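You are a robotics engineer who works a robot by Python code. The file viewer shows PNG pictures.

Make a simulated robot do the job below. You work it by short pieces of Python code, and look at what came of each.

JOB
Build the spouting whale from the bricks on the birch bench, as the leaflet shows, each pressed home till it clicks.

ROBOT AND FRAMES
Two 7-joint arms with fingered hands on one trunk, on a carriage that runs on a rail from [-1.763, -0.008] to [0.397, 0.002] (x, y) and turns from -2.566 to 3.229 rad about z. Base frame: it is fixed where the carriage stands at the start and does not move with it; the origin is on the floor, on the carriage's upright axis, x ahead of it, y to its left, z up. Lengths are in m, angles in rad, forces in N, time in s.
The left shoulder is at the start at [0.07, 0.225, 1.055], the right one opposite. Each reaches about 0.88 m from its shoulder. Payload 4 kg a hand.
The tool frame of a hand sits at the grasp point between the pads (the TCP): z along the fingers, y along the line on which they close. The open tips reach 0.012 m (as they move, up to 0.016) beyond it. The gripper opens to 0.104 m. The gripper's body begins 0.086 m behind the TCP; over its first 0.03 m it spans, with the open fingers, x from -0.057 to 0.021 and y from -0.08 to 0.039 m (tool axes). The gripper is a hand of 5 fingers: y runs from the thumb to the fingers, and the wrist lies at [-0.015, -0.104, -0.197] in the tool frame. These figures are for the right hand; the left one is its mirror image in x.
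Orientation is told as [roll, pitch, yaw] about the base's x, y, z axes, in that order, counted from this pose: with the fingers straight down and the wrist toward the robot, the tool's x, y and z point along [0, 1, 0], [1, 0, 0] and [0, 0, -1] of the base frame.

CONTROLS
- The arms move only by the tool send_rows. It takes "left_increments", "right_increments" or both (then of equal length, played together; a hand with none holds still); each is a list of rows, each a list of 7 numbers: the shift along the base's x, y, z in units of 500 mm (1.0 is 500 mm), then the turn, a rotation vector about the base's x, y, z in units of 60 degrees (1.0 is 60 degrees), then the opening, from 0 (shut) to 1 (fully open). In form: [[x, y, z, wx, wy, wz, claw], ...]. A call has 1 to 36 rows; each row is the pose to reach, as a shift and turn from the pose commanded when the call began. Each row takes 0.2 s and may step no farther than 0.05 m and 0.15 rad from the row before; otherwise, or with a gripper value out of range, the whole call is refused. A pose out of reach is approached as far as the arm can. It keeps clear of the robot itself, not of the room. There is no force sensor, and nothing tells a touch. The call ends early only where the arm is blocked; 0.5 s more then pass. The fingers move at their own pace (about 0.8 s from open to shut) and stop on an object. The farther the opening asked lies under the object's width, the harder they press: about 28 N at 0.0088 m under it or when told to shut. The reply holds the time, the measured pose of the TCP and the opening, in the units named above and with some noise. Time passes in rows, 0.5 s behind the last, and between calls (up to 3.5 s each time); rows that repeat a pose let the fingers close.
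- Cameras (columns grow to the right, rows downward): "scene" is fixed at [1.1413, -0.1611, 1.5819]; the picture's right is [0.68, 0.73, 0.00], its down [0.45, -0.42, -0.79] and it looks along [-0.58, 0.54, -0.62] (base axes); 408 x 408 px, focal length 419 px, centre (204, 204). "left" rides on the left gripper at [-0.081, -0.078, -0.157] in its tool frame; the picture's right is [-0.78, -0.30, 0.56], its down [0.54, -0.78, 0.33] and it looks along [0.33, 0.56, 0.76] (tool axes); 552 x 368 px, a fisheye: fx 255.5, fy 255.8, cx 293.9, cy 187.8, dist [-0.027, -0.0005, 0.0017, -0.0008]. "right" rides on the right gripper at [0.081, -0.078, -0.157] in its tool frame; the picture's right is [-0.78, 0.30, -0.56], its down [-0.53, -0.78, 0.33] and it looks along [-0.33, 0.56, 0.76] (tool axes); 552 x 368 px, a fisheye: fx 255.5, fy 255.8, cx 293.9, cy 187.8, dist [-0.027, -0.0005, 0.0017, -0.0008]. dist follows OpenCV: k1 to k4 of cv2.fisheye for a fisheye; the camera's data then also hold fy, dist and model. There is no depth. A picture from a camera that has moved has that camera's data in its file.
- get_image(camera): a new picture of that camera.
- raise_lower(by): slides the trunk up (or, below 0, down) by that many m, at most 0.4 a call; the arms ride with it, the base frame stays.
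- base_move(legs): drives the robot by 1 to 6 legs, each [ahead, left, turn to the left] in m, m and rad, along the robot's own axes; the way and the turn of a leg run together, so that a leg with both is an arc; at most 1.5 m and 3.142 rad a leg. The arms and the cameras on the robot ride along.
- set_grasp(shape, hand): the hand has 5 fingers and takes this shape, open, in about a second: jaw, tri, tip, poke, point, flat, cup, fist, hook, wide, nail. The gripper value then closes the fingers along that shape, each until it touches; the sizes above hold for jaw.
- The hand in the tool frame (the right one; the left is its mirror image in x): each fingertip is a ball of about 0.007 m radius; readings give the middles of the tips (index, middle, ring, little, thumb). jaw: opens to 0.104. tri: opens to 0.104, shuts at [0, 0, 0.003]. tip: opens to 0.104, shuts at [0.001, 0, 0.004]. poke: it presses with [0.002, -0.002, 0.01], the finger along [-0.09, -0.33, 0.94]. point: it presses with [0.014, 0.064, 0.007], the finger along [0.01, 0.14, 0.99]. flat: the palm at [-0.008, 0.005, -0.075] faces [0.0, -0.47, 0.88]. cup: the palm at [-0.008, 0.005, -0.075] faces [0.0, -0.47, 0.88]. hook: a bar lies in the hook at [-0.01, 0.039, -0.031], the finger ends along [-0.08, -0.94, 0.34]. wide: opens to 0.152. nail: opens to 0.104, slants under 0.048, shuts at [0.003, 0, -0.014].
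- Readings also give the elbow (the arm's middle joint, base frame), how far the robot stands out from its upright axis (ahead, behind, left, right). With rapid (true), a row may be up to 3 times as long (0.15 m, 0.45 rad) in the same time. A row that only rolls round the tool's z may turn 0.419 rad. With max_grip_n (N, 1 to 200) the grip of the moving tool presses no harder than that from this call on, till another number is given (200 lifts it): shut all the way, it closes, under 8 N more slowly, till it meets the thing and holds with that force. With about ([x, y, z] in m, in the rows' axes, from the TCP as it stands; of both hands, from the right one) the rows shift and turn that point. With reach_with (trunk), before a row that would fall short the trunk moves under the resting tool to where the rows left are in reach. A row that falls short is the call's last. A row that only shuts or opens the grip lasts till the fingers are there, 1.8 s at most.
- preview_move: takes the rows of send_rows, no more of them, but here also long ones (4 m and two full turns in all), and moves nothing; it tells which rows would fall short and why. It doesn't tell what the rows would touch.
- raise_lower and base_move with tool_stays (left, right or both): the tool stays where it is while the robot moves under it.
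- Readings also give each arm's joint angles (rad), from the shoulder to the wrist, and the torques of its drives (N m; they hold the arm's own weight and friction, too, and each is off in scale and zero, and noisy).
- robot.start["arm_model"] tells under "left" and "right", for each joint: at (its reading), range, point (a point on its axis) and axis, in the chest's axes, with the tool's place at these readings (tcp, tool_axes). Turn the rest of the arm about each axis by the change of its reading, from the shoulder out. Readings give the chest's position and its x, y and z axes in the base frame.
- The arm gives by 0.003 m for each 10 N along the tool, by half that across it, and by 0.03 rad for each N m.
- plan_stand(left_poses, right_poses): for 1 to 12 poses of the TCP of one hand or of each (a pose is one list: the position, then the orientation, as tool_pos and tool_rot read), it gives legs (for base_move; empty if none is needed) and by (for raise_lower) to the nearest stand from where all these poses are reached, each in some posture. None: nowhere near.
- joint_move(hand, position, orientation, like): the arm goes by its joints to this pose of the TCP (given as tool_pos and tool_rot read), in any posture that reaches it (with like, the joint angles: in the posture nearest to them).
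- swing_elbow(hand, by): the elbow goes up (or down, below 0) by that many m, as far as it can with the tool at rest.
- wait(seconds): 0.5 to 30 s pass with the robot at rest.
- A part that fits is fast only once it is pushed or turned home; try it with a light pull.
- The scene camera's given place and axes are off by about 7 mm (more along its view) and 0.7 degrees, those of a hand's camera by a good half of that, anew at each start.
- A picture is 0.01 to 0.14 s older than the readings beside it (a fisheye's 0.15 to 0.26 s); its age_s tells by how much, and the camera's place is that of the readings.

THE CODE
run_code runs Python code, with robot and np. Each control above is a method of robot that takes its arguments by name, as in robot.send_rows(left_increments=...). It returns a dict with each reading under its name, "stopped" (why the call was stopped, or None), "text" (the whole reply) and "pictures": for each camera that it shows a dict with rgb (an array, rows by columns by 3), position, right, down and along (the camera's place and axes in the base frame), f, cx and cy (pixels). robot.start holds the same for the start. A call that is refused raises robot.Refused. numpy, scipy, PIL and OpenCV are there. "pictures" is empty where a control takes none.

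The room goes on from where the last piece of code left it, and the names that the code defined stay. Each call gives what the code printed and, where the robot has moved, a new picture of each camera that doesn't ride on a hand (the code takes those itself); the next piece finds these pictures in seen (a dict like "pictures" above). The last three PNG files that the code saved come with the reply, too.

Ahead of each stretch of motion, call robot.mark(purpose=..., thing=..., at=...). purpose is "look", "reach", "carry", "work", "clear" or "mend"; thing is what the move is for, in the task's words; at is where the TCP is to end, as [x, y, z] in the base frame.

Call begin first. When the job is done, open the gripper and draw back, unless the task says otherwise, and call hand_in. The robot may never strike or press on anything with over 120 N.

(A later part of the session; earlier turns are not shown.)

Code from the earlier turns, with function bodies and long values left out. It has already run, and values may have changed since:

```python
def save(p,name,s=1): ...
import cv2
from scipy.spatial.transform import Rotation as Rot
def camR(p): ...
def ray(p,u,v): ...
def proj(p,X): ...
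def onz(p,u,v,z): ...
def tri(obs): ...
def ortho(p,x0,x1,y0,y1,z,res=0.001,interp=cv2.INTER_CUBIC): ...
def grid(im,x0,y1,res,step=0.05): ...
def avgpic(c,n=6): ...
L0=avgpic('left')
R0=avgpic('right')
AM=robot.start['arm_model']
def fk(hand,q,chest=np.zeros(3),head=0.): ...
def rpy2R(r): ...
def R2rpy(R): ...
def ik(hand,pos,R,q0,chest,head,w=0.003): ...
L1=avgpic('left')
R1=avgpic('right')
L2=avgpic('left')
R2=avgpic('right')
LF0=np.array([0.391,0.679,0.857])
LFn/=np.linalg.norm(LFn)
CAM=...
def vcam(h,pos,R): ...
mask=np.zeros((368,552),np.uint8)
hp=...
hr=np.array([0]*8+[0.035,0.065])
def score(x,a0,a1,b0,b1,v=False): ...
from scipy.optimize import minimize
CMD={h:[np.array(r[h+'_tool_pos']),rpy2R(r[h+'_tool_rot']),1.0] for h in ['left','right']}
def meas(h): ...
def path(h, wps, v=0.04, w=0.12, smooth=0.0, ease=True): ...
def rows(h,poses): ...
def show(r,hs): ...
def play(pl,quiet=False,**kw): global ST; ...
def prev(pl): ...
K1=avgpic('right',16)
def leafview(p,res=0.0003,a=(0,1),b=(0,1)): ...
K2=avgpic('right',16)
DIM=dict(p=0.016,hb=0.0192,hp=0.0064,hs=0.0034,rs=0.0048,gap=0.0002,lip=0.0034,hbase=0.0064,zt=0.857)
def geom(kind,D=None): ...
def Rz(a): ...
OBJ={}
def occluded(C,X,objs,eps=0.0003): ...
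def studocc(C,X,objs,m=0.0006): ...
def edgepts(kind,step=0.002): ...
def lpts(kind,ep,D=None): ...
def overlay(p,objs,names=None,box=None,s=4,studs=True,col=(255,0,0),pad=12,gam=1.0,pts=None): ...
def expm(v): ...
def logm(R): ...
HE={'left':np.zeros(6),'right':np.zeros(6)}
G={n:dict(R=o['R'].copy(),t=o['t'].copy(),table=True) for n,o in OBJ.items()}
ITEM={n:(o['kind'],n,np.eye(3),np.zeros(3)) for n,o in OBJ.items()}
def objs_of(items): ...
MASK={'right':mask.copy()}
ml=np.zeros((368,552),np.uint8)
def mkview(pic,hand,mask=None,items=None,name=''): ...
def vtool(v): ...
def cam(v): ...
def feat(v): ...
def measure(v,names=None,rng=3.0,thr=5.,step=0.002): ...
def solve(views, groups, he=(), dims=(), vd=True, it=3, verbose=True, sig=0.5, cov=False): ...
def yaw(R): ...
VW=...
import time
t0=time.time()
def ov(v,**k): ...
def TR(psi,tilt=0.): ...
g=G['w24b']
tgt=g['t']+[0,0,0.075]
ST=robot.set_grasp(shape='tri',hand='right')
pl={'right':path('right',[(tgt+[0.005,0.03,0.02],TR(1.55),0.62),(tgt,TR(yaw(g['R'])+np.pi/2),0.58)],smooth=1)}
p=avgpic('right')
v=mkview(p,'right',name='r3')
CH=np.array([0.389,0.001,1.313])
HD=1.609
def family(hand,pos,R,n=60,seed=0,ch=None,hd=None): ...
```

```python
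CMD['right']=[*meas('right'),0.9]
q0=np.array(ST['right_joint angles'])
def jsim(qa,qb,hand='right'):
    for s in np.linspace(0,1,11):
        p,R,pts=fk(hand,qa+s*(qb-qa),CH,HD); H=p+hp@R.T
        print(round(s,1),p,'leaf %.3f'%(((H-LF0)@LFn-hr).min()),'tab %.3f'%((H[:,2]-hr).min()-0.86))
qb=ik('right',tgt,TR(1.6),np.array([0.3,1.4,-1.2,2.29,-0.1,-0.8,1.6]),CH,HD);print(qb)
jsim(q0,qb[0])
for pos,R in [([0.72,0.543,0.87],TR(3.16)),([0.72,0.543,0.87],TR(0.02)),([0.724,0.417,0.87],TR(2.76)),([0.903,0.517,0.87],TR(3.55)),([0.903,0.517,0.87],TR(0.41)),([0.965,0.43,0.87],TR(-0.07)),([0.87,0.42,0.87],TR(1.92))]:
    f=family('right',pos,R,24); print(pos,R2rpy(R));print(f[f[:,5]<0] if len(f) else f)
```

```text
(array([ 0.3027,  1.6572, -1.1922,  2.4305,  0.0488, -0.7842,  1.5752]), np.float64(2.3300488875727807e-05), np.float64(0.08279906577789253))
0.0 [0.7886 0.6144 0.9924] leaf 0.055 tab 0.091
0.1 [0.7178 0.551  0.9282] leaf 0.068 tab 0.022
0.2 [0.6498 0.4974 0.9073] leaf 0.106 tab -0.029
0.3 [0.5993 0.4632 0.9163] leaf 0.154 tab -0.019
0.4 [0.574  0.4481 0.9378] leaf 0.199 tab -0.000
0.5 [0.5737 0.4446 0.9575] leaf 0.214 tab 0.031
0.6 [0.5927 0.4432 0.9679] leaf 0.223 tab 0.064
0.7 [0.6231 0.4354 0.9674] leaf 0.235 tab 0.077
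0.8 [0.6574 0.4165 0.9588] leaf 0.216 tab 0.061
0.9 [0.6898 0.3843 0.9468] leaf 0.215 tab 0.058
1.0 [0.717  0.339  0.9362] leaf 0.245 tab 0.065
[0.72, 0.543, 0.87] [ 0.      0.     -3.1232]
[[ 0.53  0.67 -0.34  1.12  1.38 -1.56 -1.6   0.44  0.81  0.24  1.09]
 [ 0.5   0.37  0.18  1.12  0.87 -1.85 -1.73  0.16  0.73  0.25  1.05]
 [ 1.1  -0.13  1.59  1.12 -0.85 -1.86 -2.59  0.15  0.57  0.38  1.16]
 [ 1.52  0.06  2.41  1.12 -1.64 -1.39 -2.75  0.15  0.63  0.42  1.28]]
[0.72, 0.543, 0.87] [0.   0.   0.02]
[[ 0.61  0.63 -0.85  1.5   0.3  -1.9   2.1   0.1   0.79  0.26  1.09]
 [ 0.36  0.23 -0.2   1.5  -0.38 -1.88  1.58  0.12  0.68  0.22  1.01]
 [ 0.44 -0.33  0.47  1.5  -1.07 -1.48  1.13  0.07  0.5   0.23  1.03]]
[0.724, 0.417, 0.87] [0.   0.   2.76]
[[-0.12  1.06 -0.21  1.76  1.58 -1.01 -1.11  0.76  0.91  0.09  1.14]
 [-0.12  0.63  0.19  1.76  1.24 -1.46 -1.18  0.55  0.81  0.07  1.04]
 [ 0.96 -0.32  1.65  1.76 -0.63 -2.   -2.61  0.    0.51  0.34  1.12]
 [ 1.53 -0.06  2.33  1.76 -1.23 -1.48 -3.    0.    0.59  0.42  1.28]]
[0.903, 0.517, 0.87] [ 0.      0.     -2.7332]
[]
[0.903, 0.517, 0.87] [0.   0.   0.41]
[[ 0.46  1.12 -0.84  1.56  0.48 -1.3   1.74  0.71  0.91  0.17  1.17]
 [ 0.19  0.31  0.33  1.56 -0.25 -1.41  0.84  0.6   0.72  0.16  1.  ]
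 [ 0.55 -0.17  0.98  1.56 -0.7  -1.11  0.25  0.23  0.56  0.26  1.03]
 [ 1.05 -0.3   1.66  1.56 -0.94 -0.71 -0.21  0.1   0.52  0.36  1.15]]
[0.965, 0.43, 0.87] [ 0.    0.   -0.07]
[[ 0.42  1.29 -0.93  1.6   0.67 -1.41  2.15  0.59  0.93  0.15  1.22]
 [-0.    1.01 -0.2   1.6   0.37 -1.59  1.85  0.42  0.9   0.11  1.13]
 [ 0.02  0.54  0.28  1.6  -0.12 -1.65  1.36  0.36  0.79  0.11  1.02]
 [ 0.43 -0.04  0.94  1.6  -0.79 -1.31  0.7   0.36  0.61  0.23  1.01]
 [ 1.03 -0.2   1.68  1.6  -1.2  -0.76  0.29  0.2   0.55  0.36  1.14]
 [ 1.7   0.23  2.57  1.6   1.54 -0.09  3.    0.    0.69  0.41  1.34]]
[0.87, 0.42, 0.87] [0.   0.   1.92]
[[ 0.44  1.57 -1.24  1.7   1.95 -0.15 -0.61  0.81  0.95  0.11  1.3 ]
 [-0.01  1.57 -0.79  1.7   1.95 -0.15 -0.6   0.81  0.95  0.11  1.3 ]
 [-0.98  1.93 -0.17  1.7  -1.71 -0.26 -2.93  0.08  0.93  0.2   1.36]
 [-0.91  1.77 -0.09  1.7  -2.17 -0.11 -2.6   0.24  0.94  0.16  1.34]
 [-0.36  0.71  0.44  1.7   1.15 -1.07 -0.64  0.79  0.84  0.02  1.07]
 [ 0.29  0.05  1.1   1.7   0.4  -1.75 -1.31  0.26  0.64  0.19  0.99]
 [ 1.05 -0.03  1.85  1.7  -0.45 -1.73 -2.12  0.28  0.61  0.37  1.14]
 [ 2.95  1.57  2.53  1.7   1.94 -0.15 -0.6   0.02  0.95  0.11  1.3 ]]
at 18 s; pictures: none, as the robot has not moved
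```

```python
def jcl(qa,qb,hand='right'):
    a=[];L=0;pp=None
    for s in np.linspace(0,1,21):
        p,R,pts=fk(hand,qa+s*(qb-qa),CH,HD); H=p+hp@R.T
        a.append((((H-LF0)@LFn-hr).min(),(H[:,2]-hr).min()-0.86)); L+=0 if pp is None else np.linalg.norm(p-pp); pp=p
    return np.min(a,0),L
for pos in [[0.72,0.42,1.05],[0.72,0.42,1.12],[0.75,0.45,1.12],[0.75,0.5,1.15],[0.78,0.42,1.15],[0.75,0.45,1.2]]:
  for psi in [1.2,1.6]:
    for like in [[1.3,1.3,-1.8,2.2,0.1,-0.8,1.9],[0.3,1.4,-0.8,2.2,0.1,-0.8,1.5],[-0.3,0.8,0,2.2,0.1,-0.9,0.8]]:
        qb,e,m=ik('right',np.array(pos),TR(psi),np.array(like),CH,HD)
        if e<1e-3: print(pos,psi,np.round(qb,2),round(m,2),jcl(q0,qb))
```

```text
[0.72, 0.42, 1.05] 1.2 [ 1.43  1.52 -1.71  2.45  0.7  -1.31  1.5 ] 0.06 (array([0.0554, 0.0306]), np.float64(0.6652457893531731))
[0.72, 0.42, 1.05] 1.2 [ 0.44  1.5  -0.69  2.45  0.69 -1.35  1.45] 0.06 (array([0.0554, 0.0173]), np.float64(0.7398810339985413))
[0.72, 0.42, 1.05] 1.2 [-0.07  0.95  0.06  2.45  0.54 -1.7   0.97] 0.06 (array([0.0517, 0.0289]), np.float64(1.0743201162882965))
[0.72, 0.42, 1.05] 1.6 [ 1.37  1.65 -1.64  2.4   0.83 -0.96  1.01] 0.11 (array([0.0554, 0.0238]), np.float64(0.6132176854115517))
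[0.72, 0.42, 1.05] 1.6 [ 0.34  1.7  -0.67  2.4   0.81 -0.87  1.11] 0.11 (array([0.0554, 0.0042]), np.float64(0.6137885311589631))
[0.72, 0.42, 1.05] 1.6 [-0.32  1.11  0.28  2.4   0.83 -1.32  0.65] 0.11 (array([0.0522, 0.018 ]), np.float64(0.9725399523250757))
[0.72, 0.42, 1.12] 1.2 [ 1.57  1.55 -1.55  2.48  0.95 -1.44  1.38] 0.03 (array([0.0554, 0.0468]), np.float64(0.7534655839003961))
[0.72, 0.42, 1.12] 1.2 [ 0.59  1.53 -0.55  2.48  0.94 -1.47  1.36] 0.03 (array([0.0554, 0.0335]), np.float64(0.8114829572612829))
[0.72, 0.42, 1.12] 1.2 [ 0.17  1.07  0.06  2.48  0.78 -1.85  1.04] 0.03 (array([0.0528, 0.0453]), np.float64(1.0702812522683145))
[0.72, 0.42, 1.12] 1.6 [ 1.51  1.68 -1.5   2.43  1.11 -1.12  0.87] 0.08 (array([0.0554, 0.0431]), np.float64(0.710818877713566))
[0.72, 0.42, 1.12] 1.6 [ 0.45  1.79 -0.54  2.43  1.11 -0.94  0.98] 0.08 (array([0.0554, 0.0205]), np.float64(0.6695579000210551))
[0.72, 0.42, 1.12] 1.6 [-0.15  1.18  0.36  2.43  1.04 -1.49  0.67] 0.08 (array([0.0528, 0.0347]), np.float64(1.0091600574785369))
[0.75, 0.45, 1.12] 1.2 [ 1.56  1.56 -1.55  2.35  0.97 -1.36  1.27] 0.16 (array([0.0554, 0.0467]), np.float64(0.7359956689106764))
[0.75, 0.45, 1.12] 1.2 [ 0.57  1.54 -0.55  2.35  0.96 -1.38  1.25] 0.16 (array([0.0554, 0.0321]), np.float64(0.7871482637586602))
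[0.75, 0.45, 1.12] 1.2 [ 0.16  1.1   0.09  2.35  0.8  -1.75  0.95] 0.16 (array([0.0518, 0.0447]), np.float64(1.0484898265401728))
[0.75, 0.45, 1.12] 1.6 [ 1.52  1.66 -1.51  2.29  1.16 -1.07  0.75] 0.22 (array([0.0554, 0.0435]), np.float64(0.6998814151680205))
[0.75, 0.45, 1.12] 1.6 [ 0.48  1.75 -0.55  2.29  1.18 -0.93  0.83] 0.22 (array([0.0554, 0.0209]), np.float64(0.6737444840221574))
[0.75, 0.45, 1.12] 1.6 [-0.1   1.19  0.33  2.29  1.06 -1.44  0.56] 0.22 (array([0.0517, 0.035 ]), np.float64(0.993148448276579))
[0.75, 0.5, 1.15] 1.2 [ 1.66  1.42 -1.55  2.19  1.05 -1.4   1.2 ] 0.33 (array([0.0554, 0.0545]), np.float64(0.7520848394021686))
[0.75, 0.5, 1.15] 1.2 [ 0.8   1.33 -0.59  2.19  0.97 -1.57  1.1 ] 0.33 (array([0.0532, 0.0477]), np.float64(0.8729057300682975))
[0.75, 0.5, 1.15] 1.2 [ 0.49  0.92 -0.06  2.19  0.71 -1.9   0.8 ] 0.11 (array([0.0498, 0.0632]), np.float64(1.124175193347946))
[0.75, 0.5, 1.15] 1.6 [ 1.62  1.51 -1.51  2.13  1.23 -1.15  0.7 ] 0.38 (array([0.0554, 0.0517]), np.float64(0.7238053437552012))
[0.75, 0.5, 1.15] 1.6 [ 0.68  1.46 -0.52  2.13  1.2  -1.24  0.66] 0.38 (array([0.054 , 0.0395]), np.float64(0.8059521045398307))
[0.75, 0.5, 1.15] 1.6 [ 0.37  1.11  0.01  2.13  1.04 -1.58  0.5 ] 0.38 (array([0.0506, 0.0519]), np.float64(1.018700305763637))
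[0.78, 0.42, 1.15] 1.2 [ 1.56  1.71 -1.43  2.39  1.09 -1.37  1.13] 0.12 (array([0.0554, 0.0511]), np.float64(0.7820956592952608))
[0.78, 0.42, 1.15] 1.2 [ 0.54  1.88 -0.54  2.39  1.14 -1.12  1.25] 0.12 (array([0.0554, 0.0258]), np.float64(0.7025977379495852))
[0.78, 0.42, 1.15] 1.2 [-0.07  1.15  0.44  2.39  0.95 -1.76  0.89] 0.12 (array([0.0519, 0.0482]), np.float64(1.0929848131654047))
[0.78, 0.42, 1.15] 1.6 [ 1.55  1.8  -1.42  2.31  1.31 -1.11  0.59] 0.2 (array([0.0554, 0.0476]), np.float64(0.7529263057409142))
[0.78, 0.42, 1.15] 1.6 [ 0.63  1.97 -0.71  2.31  1.38 -0.79  0.68] 0.2 (array([0.0554, 0.0204]), np.float64(0.6551844050833313))
[0.78, 0.42, 1.15] 1.6 [-0.17  1.08  0.62  2.31  1.15 -1.61  0.41] 0.2 (array([0.051 , 0.0481]), np.float64(1.128061810284515))
[0.75, 0.45, 1.2] 1.2 [ 1.73  1.52 -1.41  2.31  1.19 -1.55  1.16] 0.2 (array([0.0554, 0.0652]), np.float64(0.838449147973144))
[0.75, 0.45, 1.2] 1.2 [ 0.09  1.97  0.02  2.31  1.32 -1.15  1.3 ] 0.2 (array([0.0554, 0.025 ]), np.float64(0.7195124231227922))
[0.75, 0.45, 1.2] 1.2 [ 0.53  1.11  0.01  2.31  0.97 -1.97  0.94] 0.04 (array([0.0519, 0.0654]), np.float64(1.1023111974739372))
[0.75, 0.45, 1.2] 1.6 [ 1.69  1.62 -1.38  2.25  1.37 -1.3   0.67] 0.26 (array([0.0554, 0.0615]), np.float64(0.811774334045454))
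[0.75, 0.45, 1.2] 1.6 [ 0.67  1.69 -0.42  2.25  1.41 -1.19  0.69] 0.26 (array([0.0554, 0.0407]), np.float64(0.8027304223098529))
[0.75, 0.45, 1.2] 1.6 [ 0.13  1.37  0.3   2.25  1.29 -1.51  0.62] 0.26 (array([0.0526, 0.0478]), np.float64(0.9757761179852351))
at 18 s; pictures: none, as the robot has not moved
```

```python
hov=G['w24b']['t']+[0,0.01,0.10]
qb=ik('right',hov,TR(1.6),np.array([0.6,1.6,-1.3,2.35,0.2,-0.8,1.4]),CH,HD)[0];print(qb)
rg=np.array(AM['right']['range'])
def cost(q):
    (c1,L1_),(c2,L2_)=jcl(q0,q),jcl(q,qb); c=np.minimum(c1,c2)
    return L1_+L2_+20*max(0.05-c[0],0)+20*max(0.075-c[1],0)+5*np.maximum(0.12-np.minimum(q-rg[:,0],rg[:,1]-q),0).sum()+0.02*(np.abs(q-q0).max()+np.abs(q-qb).max())
for j5 in [-2.6,-1.3]:
    x0=(q0+qb)/2;x0[4]=j5;x0[5]=0;x0[6]=-0.9+(j5+2.87)*0.8
    s=minimize(cost,x0,method='Nelder-Mead',options=dict(maxfev=350,initial_simplex=np.vstack([x0,x0+np.eye(7)*0.25])))
    print(s.x,s.fun,jcl(q0,s.x),jcl(s.x,qb)); p,R,_=fk('right',s.x,CH,HD); print(p,R2rpy(R))
    if j5==-2.6 or s.fun<bestq[1]: bestq=(s.x,s.fun)
jsim(q0,bestq[0]);jsim(bestq[0],qb)
```

```text
[ 0.5679  1.6898 -1.348   2.4628  0.2034 -0.7879  1.4593]
[ 1.8667  1.4339 -2.4456  1.7517 -2.7383  0.1243 -0.3441] 0.4624257592965987 (array([0.0537, 0.075 ]), np.float64(0.05903037593434686)) (array([0.0847, 0.0753]), np.float64(0.32738836129789284))
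[0.7934 0.586  1.0228] [1.0655 0.3995 0.7466]
[ 2.0182  1.5129 -2.4418  2.0032 -2.2788  0.4905  0.5125] 0.47910412670228353 (array([0.0554, 0.075 ]), np.float64(0.08887796620255149)) (array([0.1345, 0.0902]), np.float64(0.31299021811928535))
[0.7821 0.5692 1.0574] [ 0.8121  1.3422 -0.407 ]
0.0 [0.7886 0.6144 0.9924] leaf 0.055 tab 0.091
0.1 [0.7882 0.612  0.9877] leaf 0.054 tab 0.085
0.2 [0.7875 0.6096 0.9847] leaf 0.054 tab 0.082
0.3 [0.7867 0.6071 0.9835] leaf 0.054 tab 0.081
0.4 [0.7861 0.6046 0.9842] leaf 0.056 tab 0.082
0.5 [0.7857 0.602  0.9865] leaf 0.058 tab 0.083
0.6 [0.7858 0.5993 0.9906] leaf 0.061 tab 0.078
0.7 [0.7864 0.5965 0.9964] leaf 0.066 tab 0.075
0.8 [0.7878 0.5934 1.0038] leaf 0.071 tab 0.075
0.9 [0.7901 0.5899 1.0126] leaf 0.077 tab 0.078
1.0 [0.7934 0.586  1.0228] leaf 0.085 tab 0.082
0.0 [0.7934 0.586  1.0228] leaf 0.085 tab 0.082
0.1 [0.7532 0.5705 1.0307] leaf 0.098 tab 0.076
0.2 [0.7293 0.5595 1.0441] leaf 0.117 tab 0.092
0.3 [0.7202 0.551  1.0557] leaf 0.138 tab 0.108
0.4 [0.7221 0.5423 1.0601] leaf 0.158 tab 0.118
0.5 [0.7298 0.5301 1.0551] leaf 0.176 tab 0.128
0.6 [0.738  0.5116 1.0412] leaf 0.190 tab 0.124
0.7 [0.7427 0.4847 1.0209] leaf 0.202 tab 0.128
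0.8 [0.7412 0.4486 0.9981] leaf 0.205 tab 0.100
0.9 [0.7325 0.4031 0.9768] leaf 0.217 tab 0.087
1.0 [0.717  0.349  0.9612] leaf 0.250 tab 0.090
at 18 s; pictures: none, as the robot has not moved
```

```python
robot.mark(purpose="reach",thing="white 2x4 brick",at=list(hov))
p,R,_=fk('right',bestq[0],CH,HD)
ST=robot.joint_move(hand='right',position=list(p),orientation=list(R2rpy(R)),like=list(bestq[0]))
q1=np.array(ST['right_joint angles']);print(q1,ST['right_tool_pos'],ST['stopped'],ST['time_s'])
c=jcl(q1,qb);print(c)
if c[0].min()>0.05:
    ST=robot.joint_move(hand='right',position=list(hov),orientation=[0,0,1.6],like=list(qb))
    CMD['right']=[hov.copy(),TR(1.6),0.9];show(ST,['right']);print(ST['text'])
    p=avgpic('right'); save(p,'k.png',2)
```

```text
[ 1.707  1.449 -2.276  1.749 -2.646  0.134 -0.457] [0.7922, 0.5871, 1.0228] None 19.9
(array([0.0834, 0.0728]), np.float64(0.3246749791373025))
right t 24.5 pos [0.717  0.3485 0.9619] err mm [ 0.  -0.5  0.6] rot err mrad [-1. -0.  5.] w 0.0959 q [ 0.55  1.69 -1.35  2.46  0.19 -0.78  1.47] elb [0.95 0.09 1.34]
time_s: 24.5
left_tool_pos: [-0.1014, 0.3136, 1.142]
left_tool_rot: [-0.001, 0.0, 1.609]
left_gripper_width: 0.1037
left_shape: jaw
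left_fingertips: [[-0.0056, 0.0583, 0.0031], [0.0115, 0.0588, 0.0044], [0.0274, 0.06, 0.0006], [0.0431, 0.0571, -0.0189], [0.0, -0.0585, 0.0023]]
left_joint angles: [-0.382, 0.838, 1.051, 2.292, 1.239, -1.731, 0.054]
left_joint torques: [1.81, 11.27, 4.88, 2.45, -0.03, 0.72, 0.08]
left_elbow: [-0.0972, -0.0203, 1.1116]
right_tool_pos: [0.717, 0.3485, 0.9619]
right_tool_rot: [0.0, 0.001, 1.605]
right_gripper_width: 0.0959
right_shape: tri
right_fingertips: [[0.009, 0.0548, 0.0039], [-0.0086, 0.0543, 0.0038], [-0.0249, -0.0066, -0.0545], [-0.0359, -0.0088, -0.062], [-0.0001, -0.0553, 0.003]]
right_joint angles: [0.553, 1.688, -1.346, 2.459, 0.187, -0.784, 1.468]
right_joint torques: [4.78, 11.54, 3.82, 2.55, -0.46, -0.1, 0.0]
right_elbow: [0.9529, 0.0885, 1.3357]
trunk travel left (down, up): [-0.81, 0.13]
robot x, y, heading: [0.3876, -0.0011, 1.609]
stands out: [0.409, 0.228, 2.375, 0.634]
chest position: [0.3894, 0.0023, 1.3151]
chest axes: [[-0.0387, 0.9992, 0.0], [-0.9992, -0.0387, 0.0], [0.0, 0.0, 1.0]]
at 25 s; pictures: scene, k.png
```

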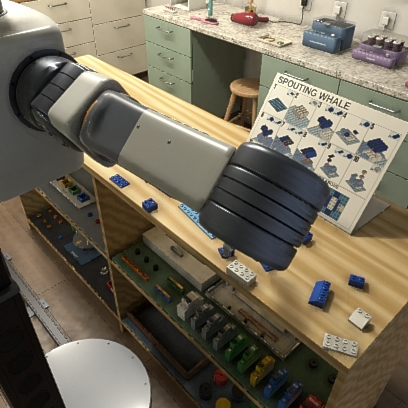

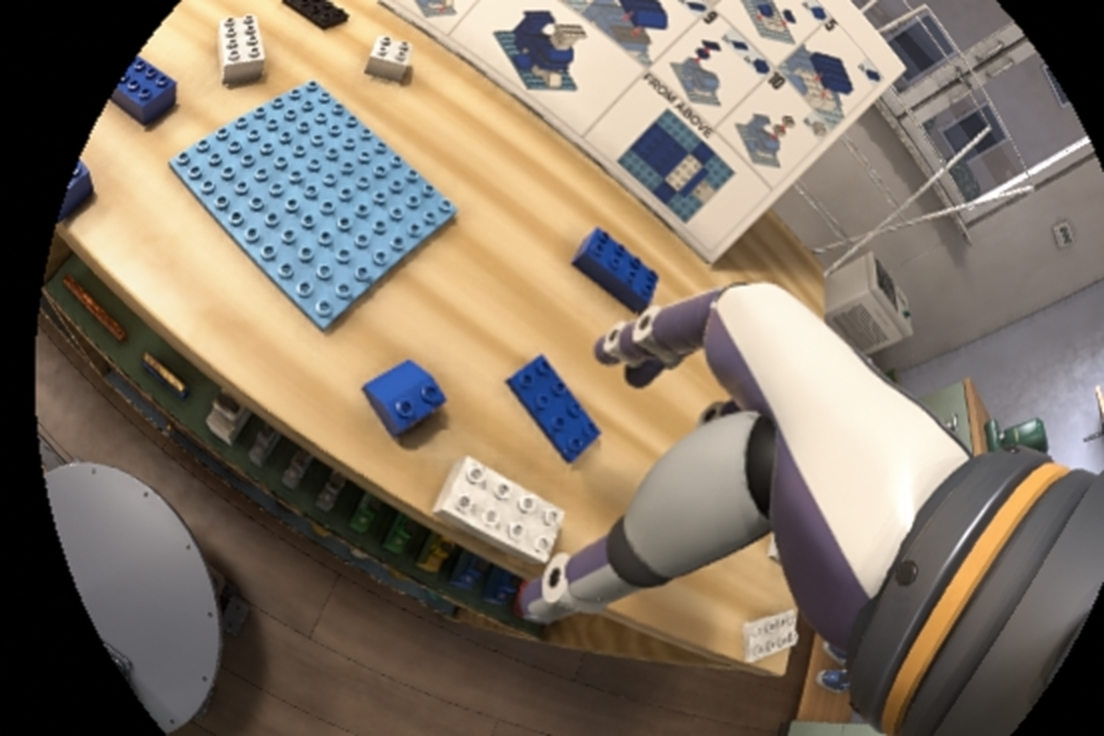

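```python
circ=np.zeros((368,552),np.uint8); cv2.circle(circ,(294,188),272,1,-1)
def toolcam(h):
    return cam(dict(hand=h,pt=np.zeros(3),Rt=np.eye(3),d=np.zeros(6),pic={k:x for k,x in R0.items() if k!='rgb'}))
def fmask(h,tips):
    m=circ.copy(); c=toolcam(h); tips=np.array(tips); sx=1 if h=='right' else -1
    poly=np.array([(700,310),(720,278),(790,275),(970,440),(1104,450),(1104,736),(840,736),(760,540),(740,420),(700,370)])/2
    if h=='left': poly=np.array([(470,320),(440,286),(380,290),(170,480),(40,490),(40,736),(330,736),(400,585),(400,450),(470,400)])/2
    cv2.fillPoly(m,[poly.astype(np.int32)],0)
    def hull(bs):
        pts=[]
        for X,r in bs:
            uv=proj(c,X); rp=r/np.linalg.norm(X-c['position'])*262+1.5
            pts+=[uv+rp*np.array([np.cos(a),np.sin(a)]) for a in np.linspace(0,6.28,20)]
        cv2.fillConvexPoly(m,cv2.convexHull(np.round(pts).astype(np.int32)),0)
    for i,x in enumerate([0.008,-0.010,-0.027,-0.042]):
        K=np.array([sx*x,0.028,-0.072]); T=tips[i]; d=T-K; L=np.linalg.norm(d); nrm=np.array([0,d[2],-d[1]])/L
        bulge=0.55*np.sqrt(max(0.088**2-L**2,0.0001))*0.8
        M1=K+0.45*d+nrm*bulge*0.8; M2=K+0.75*d+nrm*bulge*0.65
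        hull([(T,0.008),(M2,0.009)]);hull([(M2,0.009),(M1,0.0105)]);hull([(M1,0.0105),(K,0.012)])
    T=tips[4];K=np.array([sx*0.002,-0.03,-0.09]);d=T-K;L=np.linalg.norm(d);nrm=np.array([0,-d[2],d[1]])/L
    hull([(T,0.0085),(K+0.78*d+nrm*0.004,0.0105)]);hull([(K+0.78*d+nrm*0.004,0.0105),(K+0.5*d+nrm*0.004,0.012)]);hull([(K+0.5*d+nrm*0.004,0.013),(K+0.15*d+nrm*0.003,0.019),(K,0.018)])
    return m
def snap(h,name='',items=None,n=5,add=True):
    p=avgpic(h,n); v=mkview(p,h,fmask(h,ST[h+'_fingertips']),items,name or '%s%.1f'%(h[0],ST['time_s']))
    pm,Rm=meas(h); v['dif']=np.r_[v['pt']-pm,logm(v['Rt']@Rm.T)]
    v['pt']=(v['pt']+pm)/2; v['Rt']=expm(logm(v['Rt']@Rm.T)/2)@Rm; v['sig']=(0.0006,0.001)
    v['cmd']=[np.copy(x) for x in CMD[h]]; v['tips']=np.array(ST[h+'_fingertips']); v['w']=ST[h+'_gripper_width']
    if add: VW.append(v)
    return v
def ovm(v,box,s=4,**k):
    pts=np.vstack([m['m'] for m in v['meas']]) if k.pop('mp',False) else None
    im=ov(v,box=box,s=s,pts=pts,**k); mk=cv2.resize(v['mask'][box[1]:box[3],box[0]:box[2]],None,fx=s,fy=s,interpolation=cv2.INTER_NEAREST)
    im[cv2.morphologyEx(mk,cv2.MORPH_GRADIENT,np.ones((2,2),np.uint8))>0]=(0,255,255)
    c=toolcam(v['hand'])
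    for T in v['tips'][[0,1,4]]:
        uv=(proj(c,T)-box[:2]+0.5)*s-0.5; cv2.circle(im,tuple(np.round(uv).astype(int)),int(0.007/np.linalg.norm(T-c['position'])*256*s),(255,0,255),1)
    return im
for v in VW[:6]: v['sig']=(0.003,0.005)
v=snap('right');print(v['dif'])
for rng in [5,3,2,1.5,1.5]:
    measure(v,rng=rng)
    solve(VW,{g:'planar' for g in G},he=('left','right'),dims=('zt','hb','hp','hbase','gap','p'),sig=max(0.5,rng/2),verbose=rng==1.5,it=2)
save(ovm(v,[60,10,380,330],mp=True),'a.png')
```

```text
[-0.0019  0.0012  0.0001  0.0014  0.0011  0.    ]
  L0 1798 med|r| 0.14 d [-0.6 -1.3 -0.3  2.7  0.2  0.5]
  L1 848 med|r| 0.13 d [ 1.3 -0.3 -2.1  1.   0.6  1.4]
  L2 1040 med|r| 0.16 d [ 0.4  1.5 -0.3 -0.1 -4.2 -2. ]
  R0 939 med|r| 0.16 d [-2.9 -0.1 -0.4  0.8  1.2  0.3]
  R1 362 med|r| 0.20 d [ 1.7 -1.1 -0.4 -0.6  0.1 -3.8]
  R2 1588 med|r| 0.13 d [  4.   -1.    0.9  -0.1  -2.4 -10.7]
  K1 107 med|r| 0.22 d [ 0.3 -0.3  0.8 -0.3 -0.4 -0.4]
  K2 52 med|r| 0.23 d [-0.5  0.7 -0.6  0.3  0.3  0. ]
  r24.5 968 med|r| 0.14 d [-0.  -0.2 -0.   0.1  0.3  0.8]
 HE left [-3.5  4.   4.8  1.3 -3.9  1.9] +- [2.  2.  2.2 3.  3.3 3.2]
 HE right [ 3.2 -5.4 -0.  -4.8  2.5  2.1] +- [1.2 1.1 1.8 2.  1.4 2.1]
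  zt 858.66 +- 2.13
  hb 18.33 +- 0.25
  hp 5.15 +- 0.37
  hbase 6.2 +- 0.4
  gap 0.38 +- 0.07
  p 16.0 +- 0.05
  L0 1798 med|r| 0.13 d [-0.6 -1.2 -0.3  2.7  0.2  0.5]
  L1 848 med|r| 0.13 d [ 1.3 -0.3 -2.1  1.   0.7  1.4]
  L2 1040 med|r| 0.15 d [ 0.4  1.6 -0.3 -0.  -4.2 -2. ]
  R0 939 med|r| 0.15 d [-2.9 -0.1 -0.4  0.8  1.1  0.3]
  R1 362 med|r| 0.20 d [ 1.7 -1.1 -0.4 -0.6  0.1 -3.8]
  R2 1588 med|r| 0.13 d [  4.1  -0.9   0.9  -0.1  -2.4 -10.7]
  K1 107 med|r| 0.21 d [ 0.3 -0.4  0.8 -0.3 -0.4 -0.4]
  K2 52 med|r| 0.17 d [-0.5  0.7 -0.6  0.3  0.3  0. ]
  r24.5 966 med|r| 0.14 d [-0.  -0.2 -0.   0.1  0.3  0.8]
 HE left [-3.5  4.   4.8  1.3 -3.9  2. ] +- [2.  2.  2.2 3.  3.3 3.2]
 HE right [ 3.2 -5.4 -0.  -4.7  2.5  2.2] +- [1.2 1.1 1.8 2.  1.4 2.1]
  zt 858.62 +- 2.13
  hb 18.33 +- 0.25
  hp 5.13 +- 0.37
  hbase 6.2 +- 0.4
  gap 0.38 +- 0.07
  p 16.0 +- 0.05
at 25 s; pictures: a.png
```

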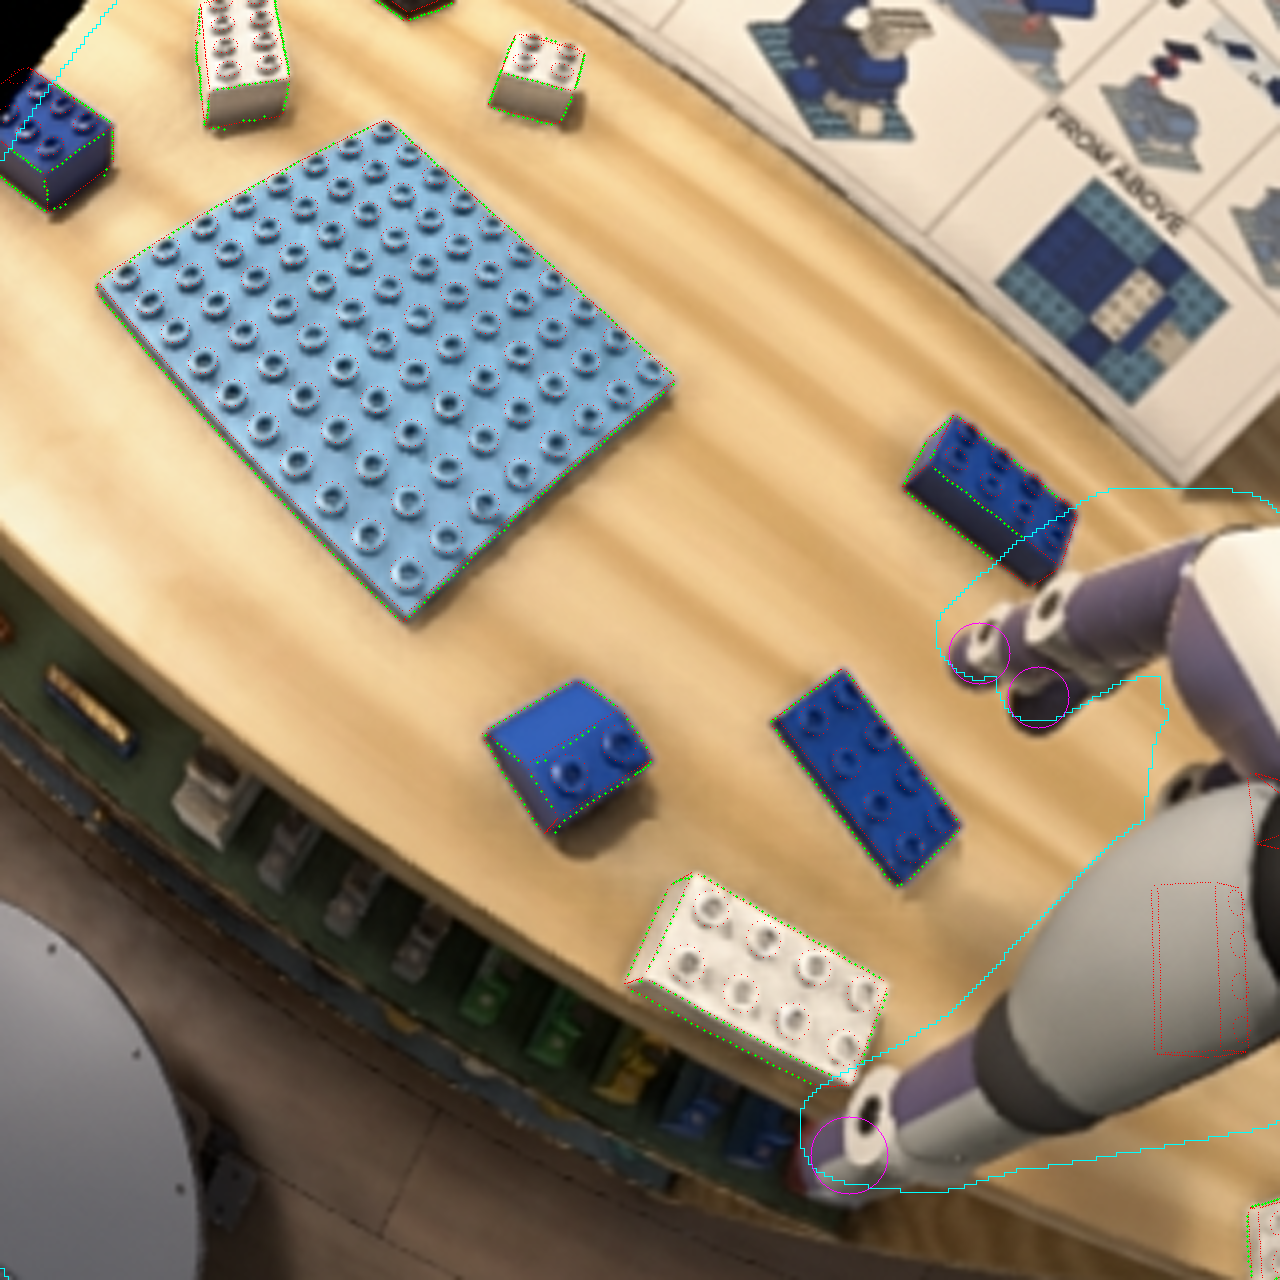

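```python
def go(pl,check=True,**kw):
    if check:
        t=robot.preview_move(**{h+'_increments':rows(h,(v+[v[-1]]*36)[:min(36,max(len(x) for x in pl.values()))]) for h,v in pl.items()})['text']
        if 'fall short' in t: print('NOT RUN:',t); return None
    return play(pl,**kw)
DIM.update(p=0.016,hb=0.0192,hp=0.0064,hbase=0.0064,gap=0.0003)
for i in range(2):
    for v in VW: measure(v,rng=1.5)
    solve(VW,{g:'planar' for g in G},he=('left','right'),dims=('zt',),verbose=i==1)
save(np.hstack([ov(VW[-1],box=[130,110,200,170],s=9,col=(255,0,0)),ov(VW[-1],box=[175,170,245,230],s=9)]),'b.png')
g=G['w24b'];print(g['t'],yaw(g['R']))
psi=yaw(g['R'])+np.pi/2; gp=g['t']+[0,0,0.0175]
robot.mark(purpose="reach",thing="white 2x4 brick",at=list(gp))
go({'right':path('right',[(gp+[0,0,0.035],TR(psi),0.52),(gp,TR(psi),0.5,0.02)],smooth=0.7)})
print(ST['right_fingertips'])
v=snap('right')
for rng in [3,2,1.5]:
    measure(v,rng=rng)
    solve(VW,{g:'planar' for g in G},he=('left','right'),dims=('zt',),sig=max(0.5,rng/2),verbose=rng==1.5,it=2)
save(ovm(v,[220,150,350,290],s=8,mp=True),'a.png')
```

```text
L0 1812 med|r| 0.15 d [-1.3 -1.6 -0.6  2.8  0.5  0.5]
  L1 855 med|r| 0.14 d [ 1.6 -0.6 -2.6 -0.1 -0.2  1.2]
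  L2 1057 med|r| 0.16 d [-0.9  2.1  0.2 -1.1 -3.5 -2.3]
  R0 953 med|r| 0.17 d [-3.9 -0.1 -0.1  0.2 -0.8 -0.1]
  R1 372 med|r| 0.19 d [ 2.4 -1.7 -0.  -0.3 -1.  -3.5]
  R2 1598 med|r| 0.14 d [  3.7  -0.8   1.8   2.   -0.9 -10.6]
  K1 119 med|r| 0.14 d [ 0.  -0.3  0.9 -0.3 -0.3 -0.5]
  K2 58 med|r| 0.19 d [-0.3  0.8 -0.4  0.3  0.2  0.1]
  r24.5 976 med|r| 0.15 d [ 0.2 -0.3 -0.3 -0.1  0.3  0.8]
 HE left [-2.6  4.3  5.5  2.1 -4.2  2.9] +- [1.9 1.9 2.2 2.9 3.1 3.1]
 HE right [ 3.  -5.2  1.7 -3.8  2.5  2.9] +- [1.2 1.1 1.7 1.6 1.2 1.9]
  zt 855.42 +- 1.68
[0.7222 0.3422 0.8554] 0.02441735829489066
right t 26.0 pos [0.7232 0.3413 0.8715] err mm [ 1.  -0.9 -1.4] rot err mrad [ 2.  2. -0.] w 0.05 q [ 0.44  1.51 -1.46  2.26 -0.13 -0.76  1.67] elb [0.95 0.11 1.28]
[[0.0096, 0.0317, 0.0047], [-0.0092, 0.0316, 0.0045], [-0.0249, -0.0066, -0.0545], [-0.0373, -0.0071, -0.0613], [0.0005, -0.0312, 0.0033]]
  L0 1812 med|r| 0.16 d [-1.6 -1.6 -0.8  2.6  0.3  0.3]
  L1 855 med|r| 0.17 d [ 1.8 -0.7 -2.4 -0.8  0.4  0.8]
  L2 1057 med|r| 0.16 d [-1.1  2.  -0.  -0.5 -2.7 -2. ]
  R0 953 med|r| 0.17 d [-3.8 -0.4  0.6  0.8  0.7 -0.3]
  R1 372 med|r| 0.20 d [ 2.4 -1.8  0.4 -0.3 -1.  -4. ]
  R2 1598 med|r| 0.15 d [  3.   -0.4   1.6   1.   -0.4 -10.9]
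  K1 119 med|r| 0.18 d [-0.1 -0.2  0.7 -0.2 -0.2 -0.4]
  K2 58 med|r| 0.21 d [-0.3  0.8 -0.4  0.3  0.2  0.1]
  r24.5 976 med|r| 0.17 d [-0.1 -0.4 -0.1 -0.4  0.6  0.5]
  r26.0 573 med|r| 0.28 d [ 0.3  0.1 -0.1  0.4 -0.6  0.3]
 HE left [-2.4  4.   5.7  1.9 -4.5  3.3] +- [2.  2.  2.2 3.  3.3 3.1]
 HE right [ 3.2 -5.7  2.1 -4.7  1.3  3.2] +- [1.2 1.  1.7 1.6 1.1 1.9]
  zt 854.96 +- 1.7
at 26 s; pictures: scene, b.png, a.png
```

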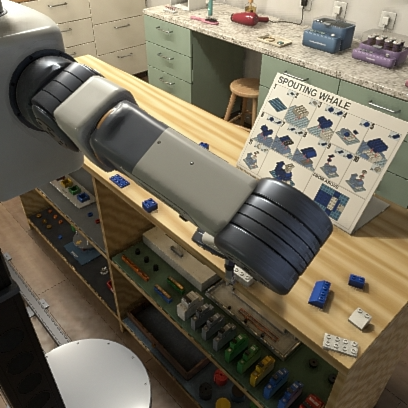

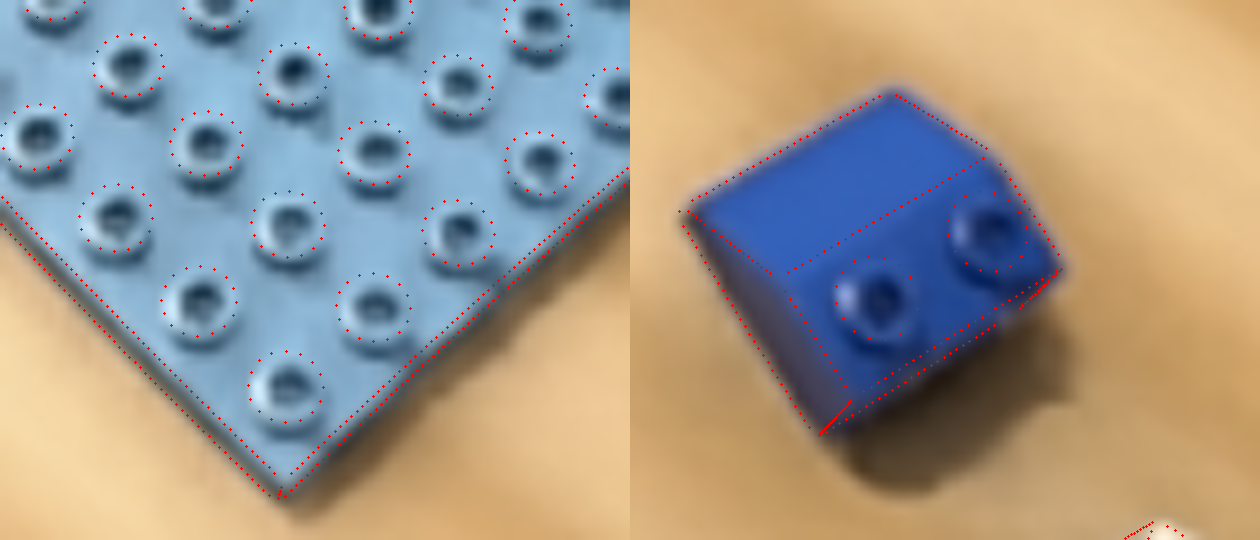

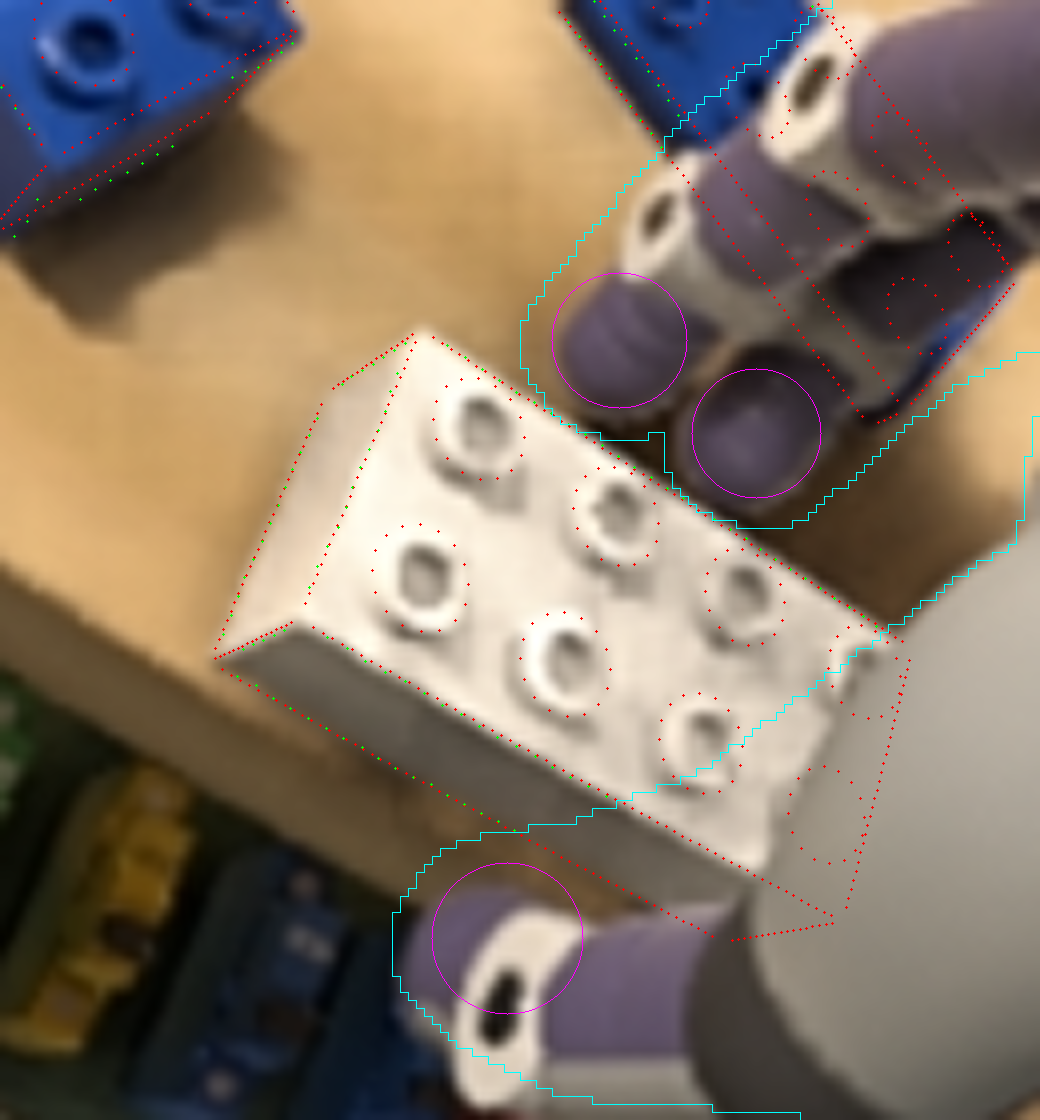

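```python
def grip(h,c,**kw): return play({h:[(CMD[h][0],CMD[h][1],c)]},**kw)
grip('right',0.0); print(ST['right_fingertips'],ST['right_joint torques'])
def newkey(name,key,R=None,t=None,table=False):
    o=objs_of({name:ITEM[name]})[name]
    G[key]=dict(R=(o['R'] if R is None else R).copy(),t=(o['t'] if t is None else t).copy(),table=table); ITEM[name]=(o['kind'],key,np.eye(3),np.zeros(3))
newkey('w24b','w24b_g',table=True)
v=snap('right')
for rng in [3,2,1.5,1.5]:
    measure(v,rng=rng); sd_=solve([v],{'w24b_g':'full'},sig=max(0.5,rng/2),verbose=False,it=3)
def inhand(v,key):
    pt,Rt=vtool(v); return Rt.T@(G[key]['t']-pt),Rt.T@G[key]['R']
print(G['w24b_g']['t']-G['w24b']['t'],logm(G['w24b_g']['R']),sd_,v['d'],inhand(v,'w24b_g'))
save(ovm(v,[220,150,350,290],s=8,mp=True),'a.png')
```

```text
right t 27.7 pos [0.7232 0.3413 0.8717] err mm [ 1.  -0.9 -1.2] rot err mrad [ 2.  0. -0.] w 0.0218 q [ 0.44  1.51 -1.46  2.26 -0.13 -0.76  1.67] elb [0.95 0.11 1.28]
[[0.0084, 0.0174, 0.0038], [-0.0086, 0.0186, 0.0042], [-0.0252, -0.0067, -0.0596], [-0.0357, -0.0082, -0.0657], [-0.0001, -0.022, 0.0035]] [4.76, 12.23, 3.53, 3.01, -0.46, -0.28, 0.03]
[ 0.001  -0.0019  0.0004] [ 0.002  -0.0055  0.0534] {'w24b_g': array([0.0005, 0.001 , 0.0016, 0.0187, 0.0216, 0.0134])} [ 0.0004 -0.0002 -0.0008 -0.0002 -0.0005  0.0004] (array([-0.0003, -0.0023,  0.016 ]), array([[-0.9996,  0.0285,  0.0059],
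       [ 0.0285,  0.9996, -0.0003],
       [-0.0059, -0.0002, -1.    ]]))
at 28 s; pictures: scene, a.png
```

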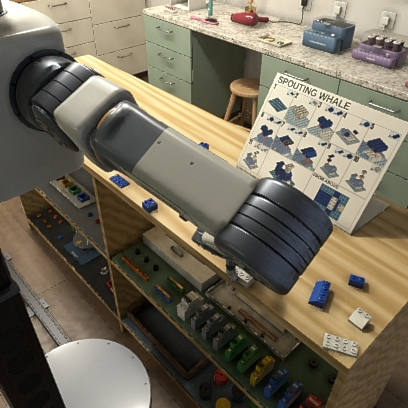

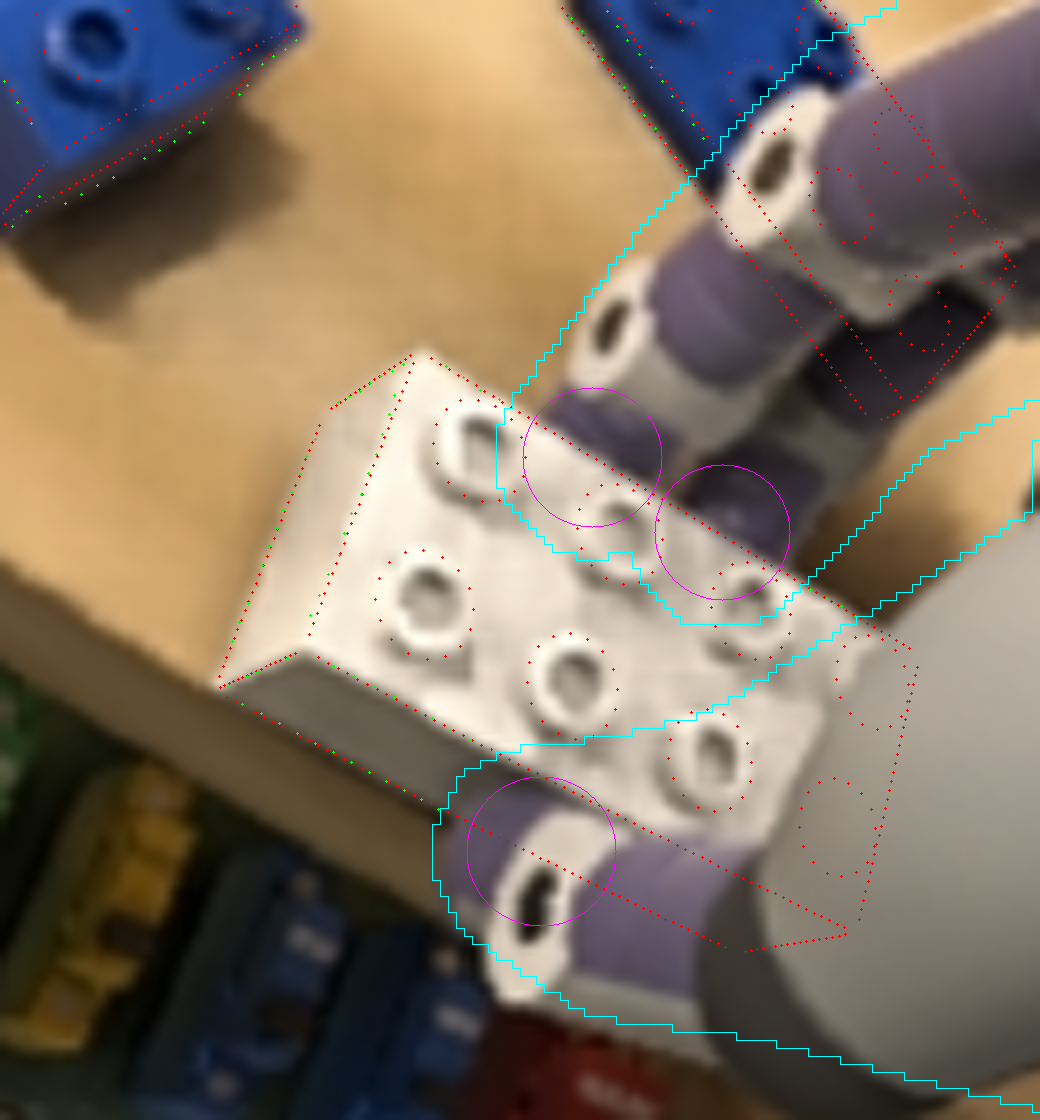

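```python
def tmask(h,tips):
    m=circ.copy(); c=toolcam(h); tips=np.array(tips); sx=1 if h=='right' else -1
    poly=np.array([(700,310),(720,278),(790,275),(970,440),(1104,450),(1104,736),(840,736),(760,540),(740,420),(700,370)])/2
    if h=='left': poly=np.array([(470,320),(440,286),(380,290),(170,480),(40,490),(40,736),(330,736),(400,585),(400,450),(470,400)])/2
    cv2.fillPoly(m,[poly.astype(np.int32)],0)
    def hull(bs):
        pts=[]
        for X,r in bs:
            uv=proj(c,X); rp=r/np.linalg.norm(X-c['position'])*262+1.5
            pts+=[uv+rp*np.array([np.cos(a),np.sin(a)]) for a in np.linspace(0,6.28,20)]
        cv2.fillConvexPoly(m,cv2.convexHull(np.round(pts).astype(np.int32)),0)
    T=tips[4];K=np.array([sx*0.002,-0.03,-0.09]);d=T-K;L=np.linalg.norm(d);nrm=np.array([0,-d[2],d[1]])/L
    hull([(T+[0,-0.001,0],0.008),(K+0.78*d+nrm*0.005,0.008)]);hull([(K+0.78*d+nrm*0.005,0.008),(K+0.5*d+nrm*0.006,0.010)]);hull([(K+0.5*d+nrm*0.006,0.012),(K+0.15*d+nrm*0.005,0.0175),(K,0.017)])
    return m
def measure_h(v,name,rng):
    m=v['mask']; v['mask']=tmask(v['hand'],v['tips']); measure(v,[name],rng=rng,step=0.0015); v['mask']=m
hb,hp_=0.0192,0.0064
# target: centre i, centre j, z above the baseplate top, local yaw
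TG={'w24b':(5.5,4.5,0,0),'w24a':(5.5,2.5,0,0)}
def tloc(n):
    i,j,z,a=TG[n]; return Rz(a),np.array([(i-4.5)*0.016,(j-3.5)*0.016,DIM['hbase']+z])
BK='base'
def tworld(n,dz=0):
    Rl,tl=tloc(n); return G[BK]['R']@Rl,G[BK]['t']+G[BK]['R']@(tl+[0,0,dz])
def toolfor(n,ih,dz=0):
    Rw,tw=tworld(n,dz); R=Rw@ih[1].T; return tw-R@ih[0],R
def fitheld(v,name,key,sig6,rngs=(3,2,1.5,1.5),grp=None):
    for rng in rngs:
        measure(v,[n for n in v['items'] if n!=name],rng=rng); measure_h(v,name,rng)
        s=solve([v],{key:sig6,**(grp or {})},sig=max(0.5,rng/2),verbose=False,it=3)
    return s[key]
print(fitheld(v,'w24b','w24b_g','full',(1.5,1.5)),logm(G['w24b_g']['R']),inhand(v,'w24b_g')[0])
G['w24b_g'].update(R=Rz(0.053),R0=Rz(0.053),t0=G['w24b']['t'].copy())
print(fitheld(v,'w24b','w24b_g',[.01,.01,.0003,.005,.005,.2],(1.5,1.5)),logm(G['w24b_g']['R']),inhand(v,'w24b_g')[0])
IH=inhand(v,'w24b_g')
p1,R1_=toolfor('w24b',IH,0.008)
robot.mark(purpose="carry",thing="white 2x4 brick",at=list(toolfor('w24b',IH)[0]))
c=CMD['right']
go({'right':path('right',[(c[0]+[0,0,0.045],c[1],0,0.025),(p1+[0,0,0.03],R1_,0),(p1,R1_,0,0.015)],smooth=0.9)})
print(ST['right_fingertips'],ST['right_joint torques'])
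def heldview(h,name,ih,sig6=[.001,.001,.001,.015,.015,.03],add=True):
    key='%s_%.1f'%(name,ST['time_s']); newkey(name,key); v=snap(h,add=add)
    its=v['items'].copy(); pt,Rt=vtool(v); G[key].update(R=Rt@ih[1],t=pt+Rt@ih[0])
    for rng in (3,2):
        measure(v,[n for n in its if n!=name],rng=rng); solve([v],{},sig=max(0.5,rng/2),verbose=False)
    pt,Rt=vtool(v); G[key].update(R=Rt@ih[1],t=pt+Rt@ih[0],R0=Rt@ih[1],t0=pt+Rt@ih[0])
    s=fitheld(v,name,key,sig6); v['key']=key; v['sd']=s
    return v
def report(v,name):
    Rw,tw=tworld(name); g=G[v['key']]; Rb=G[BK]['R']
    e=Rb.T@(g['t']-tw)*1000; a=Rb.T@logm(g['R']@Rw.T)*1000
    print(name,'off i,j,z mm',np.round(e,2),'rot mrad',np.round(a),'sd',np.round(v['sd']*1000,1),'view d',np.round(v['d']*1000,1),'inhand',np.round(inhand(v,v['key'])[0]*1000,1))
    return e,a
v=heldview('right','w24b',IH);report(v,'w24b')
save(ovm(v,[150,110,370,310],s=6,mp=True),'a.png')
```

```text
[0.0004 0.0009 0.0013 0.0173 0.021  0.0132] [ 0.0038 -0.0051  0.0511] [-0.0002 -0.0024  0.0158]
[0.0003 0.0003 0.0003 0.0048 0.0049 0.007 ] [ 0.0005 -0.      0.0552] [-0.0003 -0.0021  0.0163]
right t 30.4 pos [0.5374 0.4669 0.8863] err mm [1.  0.7 0.6] rot err mrad [ 4.  4. -3.] w 0.0203 q [ 0.67  0.79 -1.31  2.07  0.19 -1.43  1.51] elb [0.83 0.25 1.12]
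[[0.0084, 0.0174, 0.0038], [-0.0086, 0.0186, 0.0042], [-0.025, -0.005, -0.0652], [-0.0367, -0.0051, -0.0711], [-0.0001, -0.022, 0.0035]] [10.76, 5.42, 4.97, 4.18, -0.76, -0.08, 0.08]
w24b off i,j,z mm [-0.21  2.04 10.27] rot mrad [ 4.  6. 12.] sd [ 0.3  0.4  0.7 10.7 12.2  8.3] view d [-0.3  1.2  1.5 -1.7 -2.7  6.3] inhand [-0.2 -2.7 16.1]
at 30 s; pictures: scene, a.png
```

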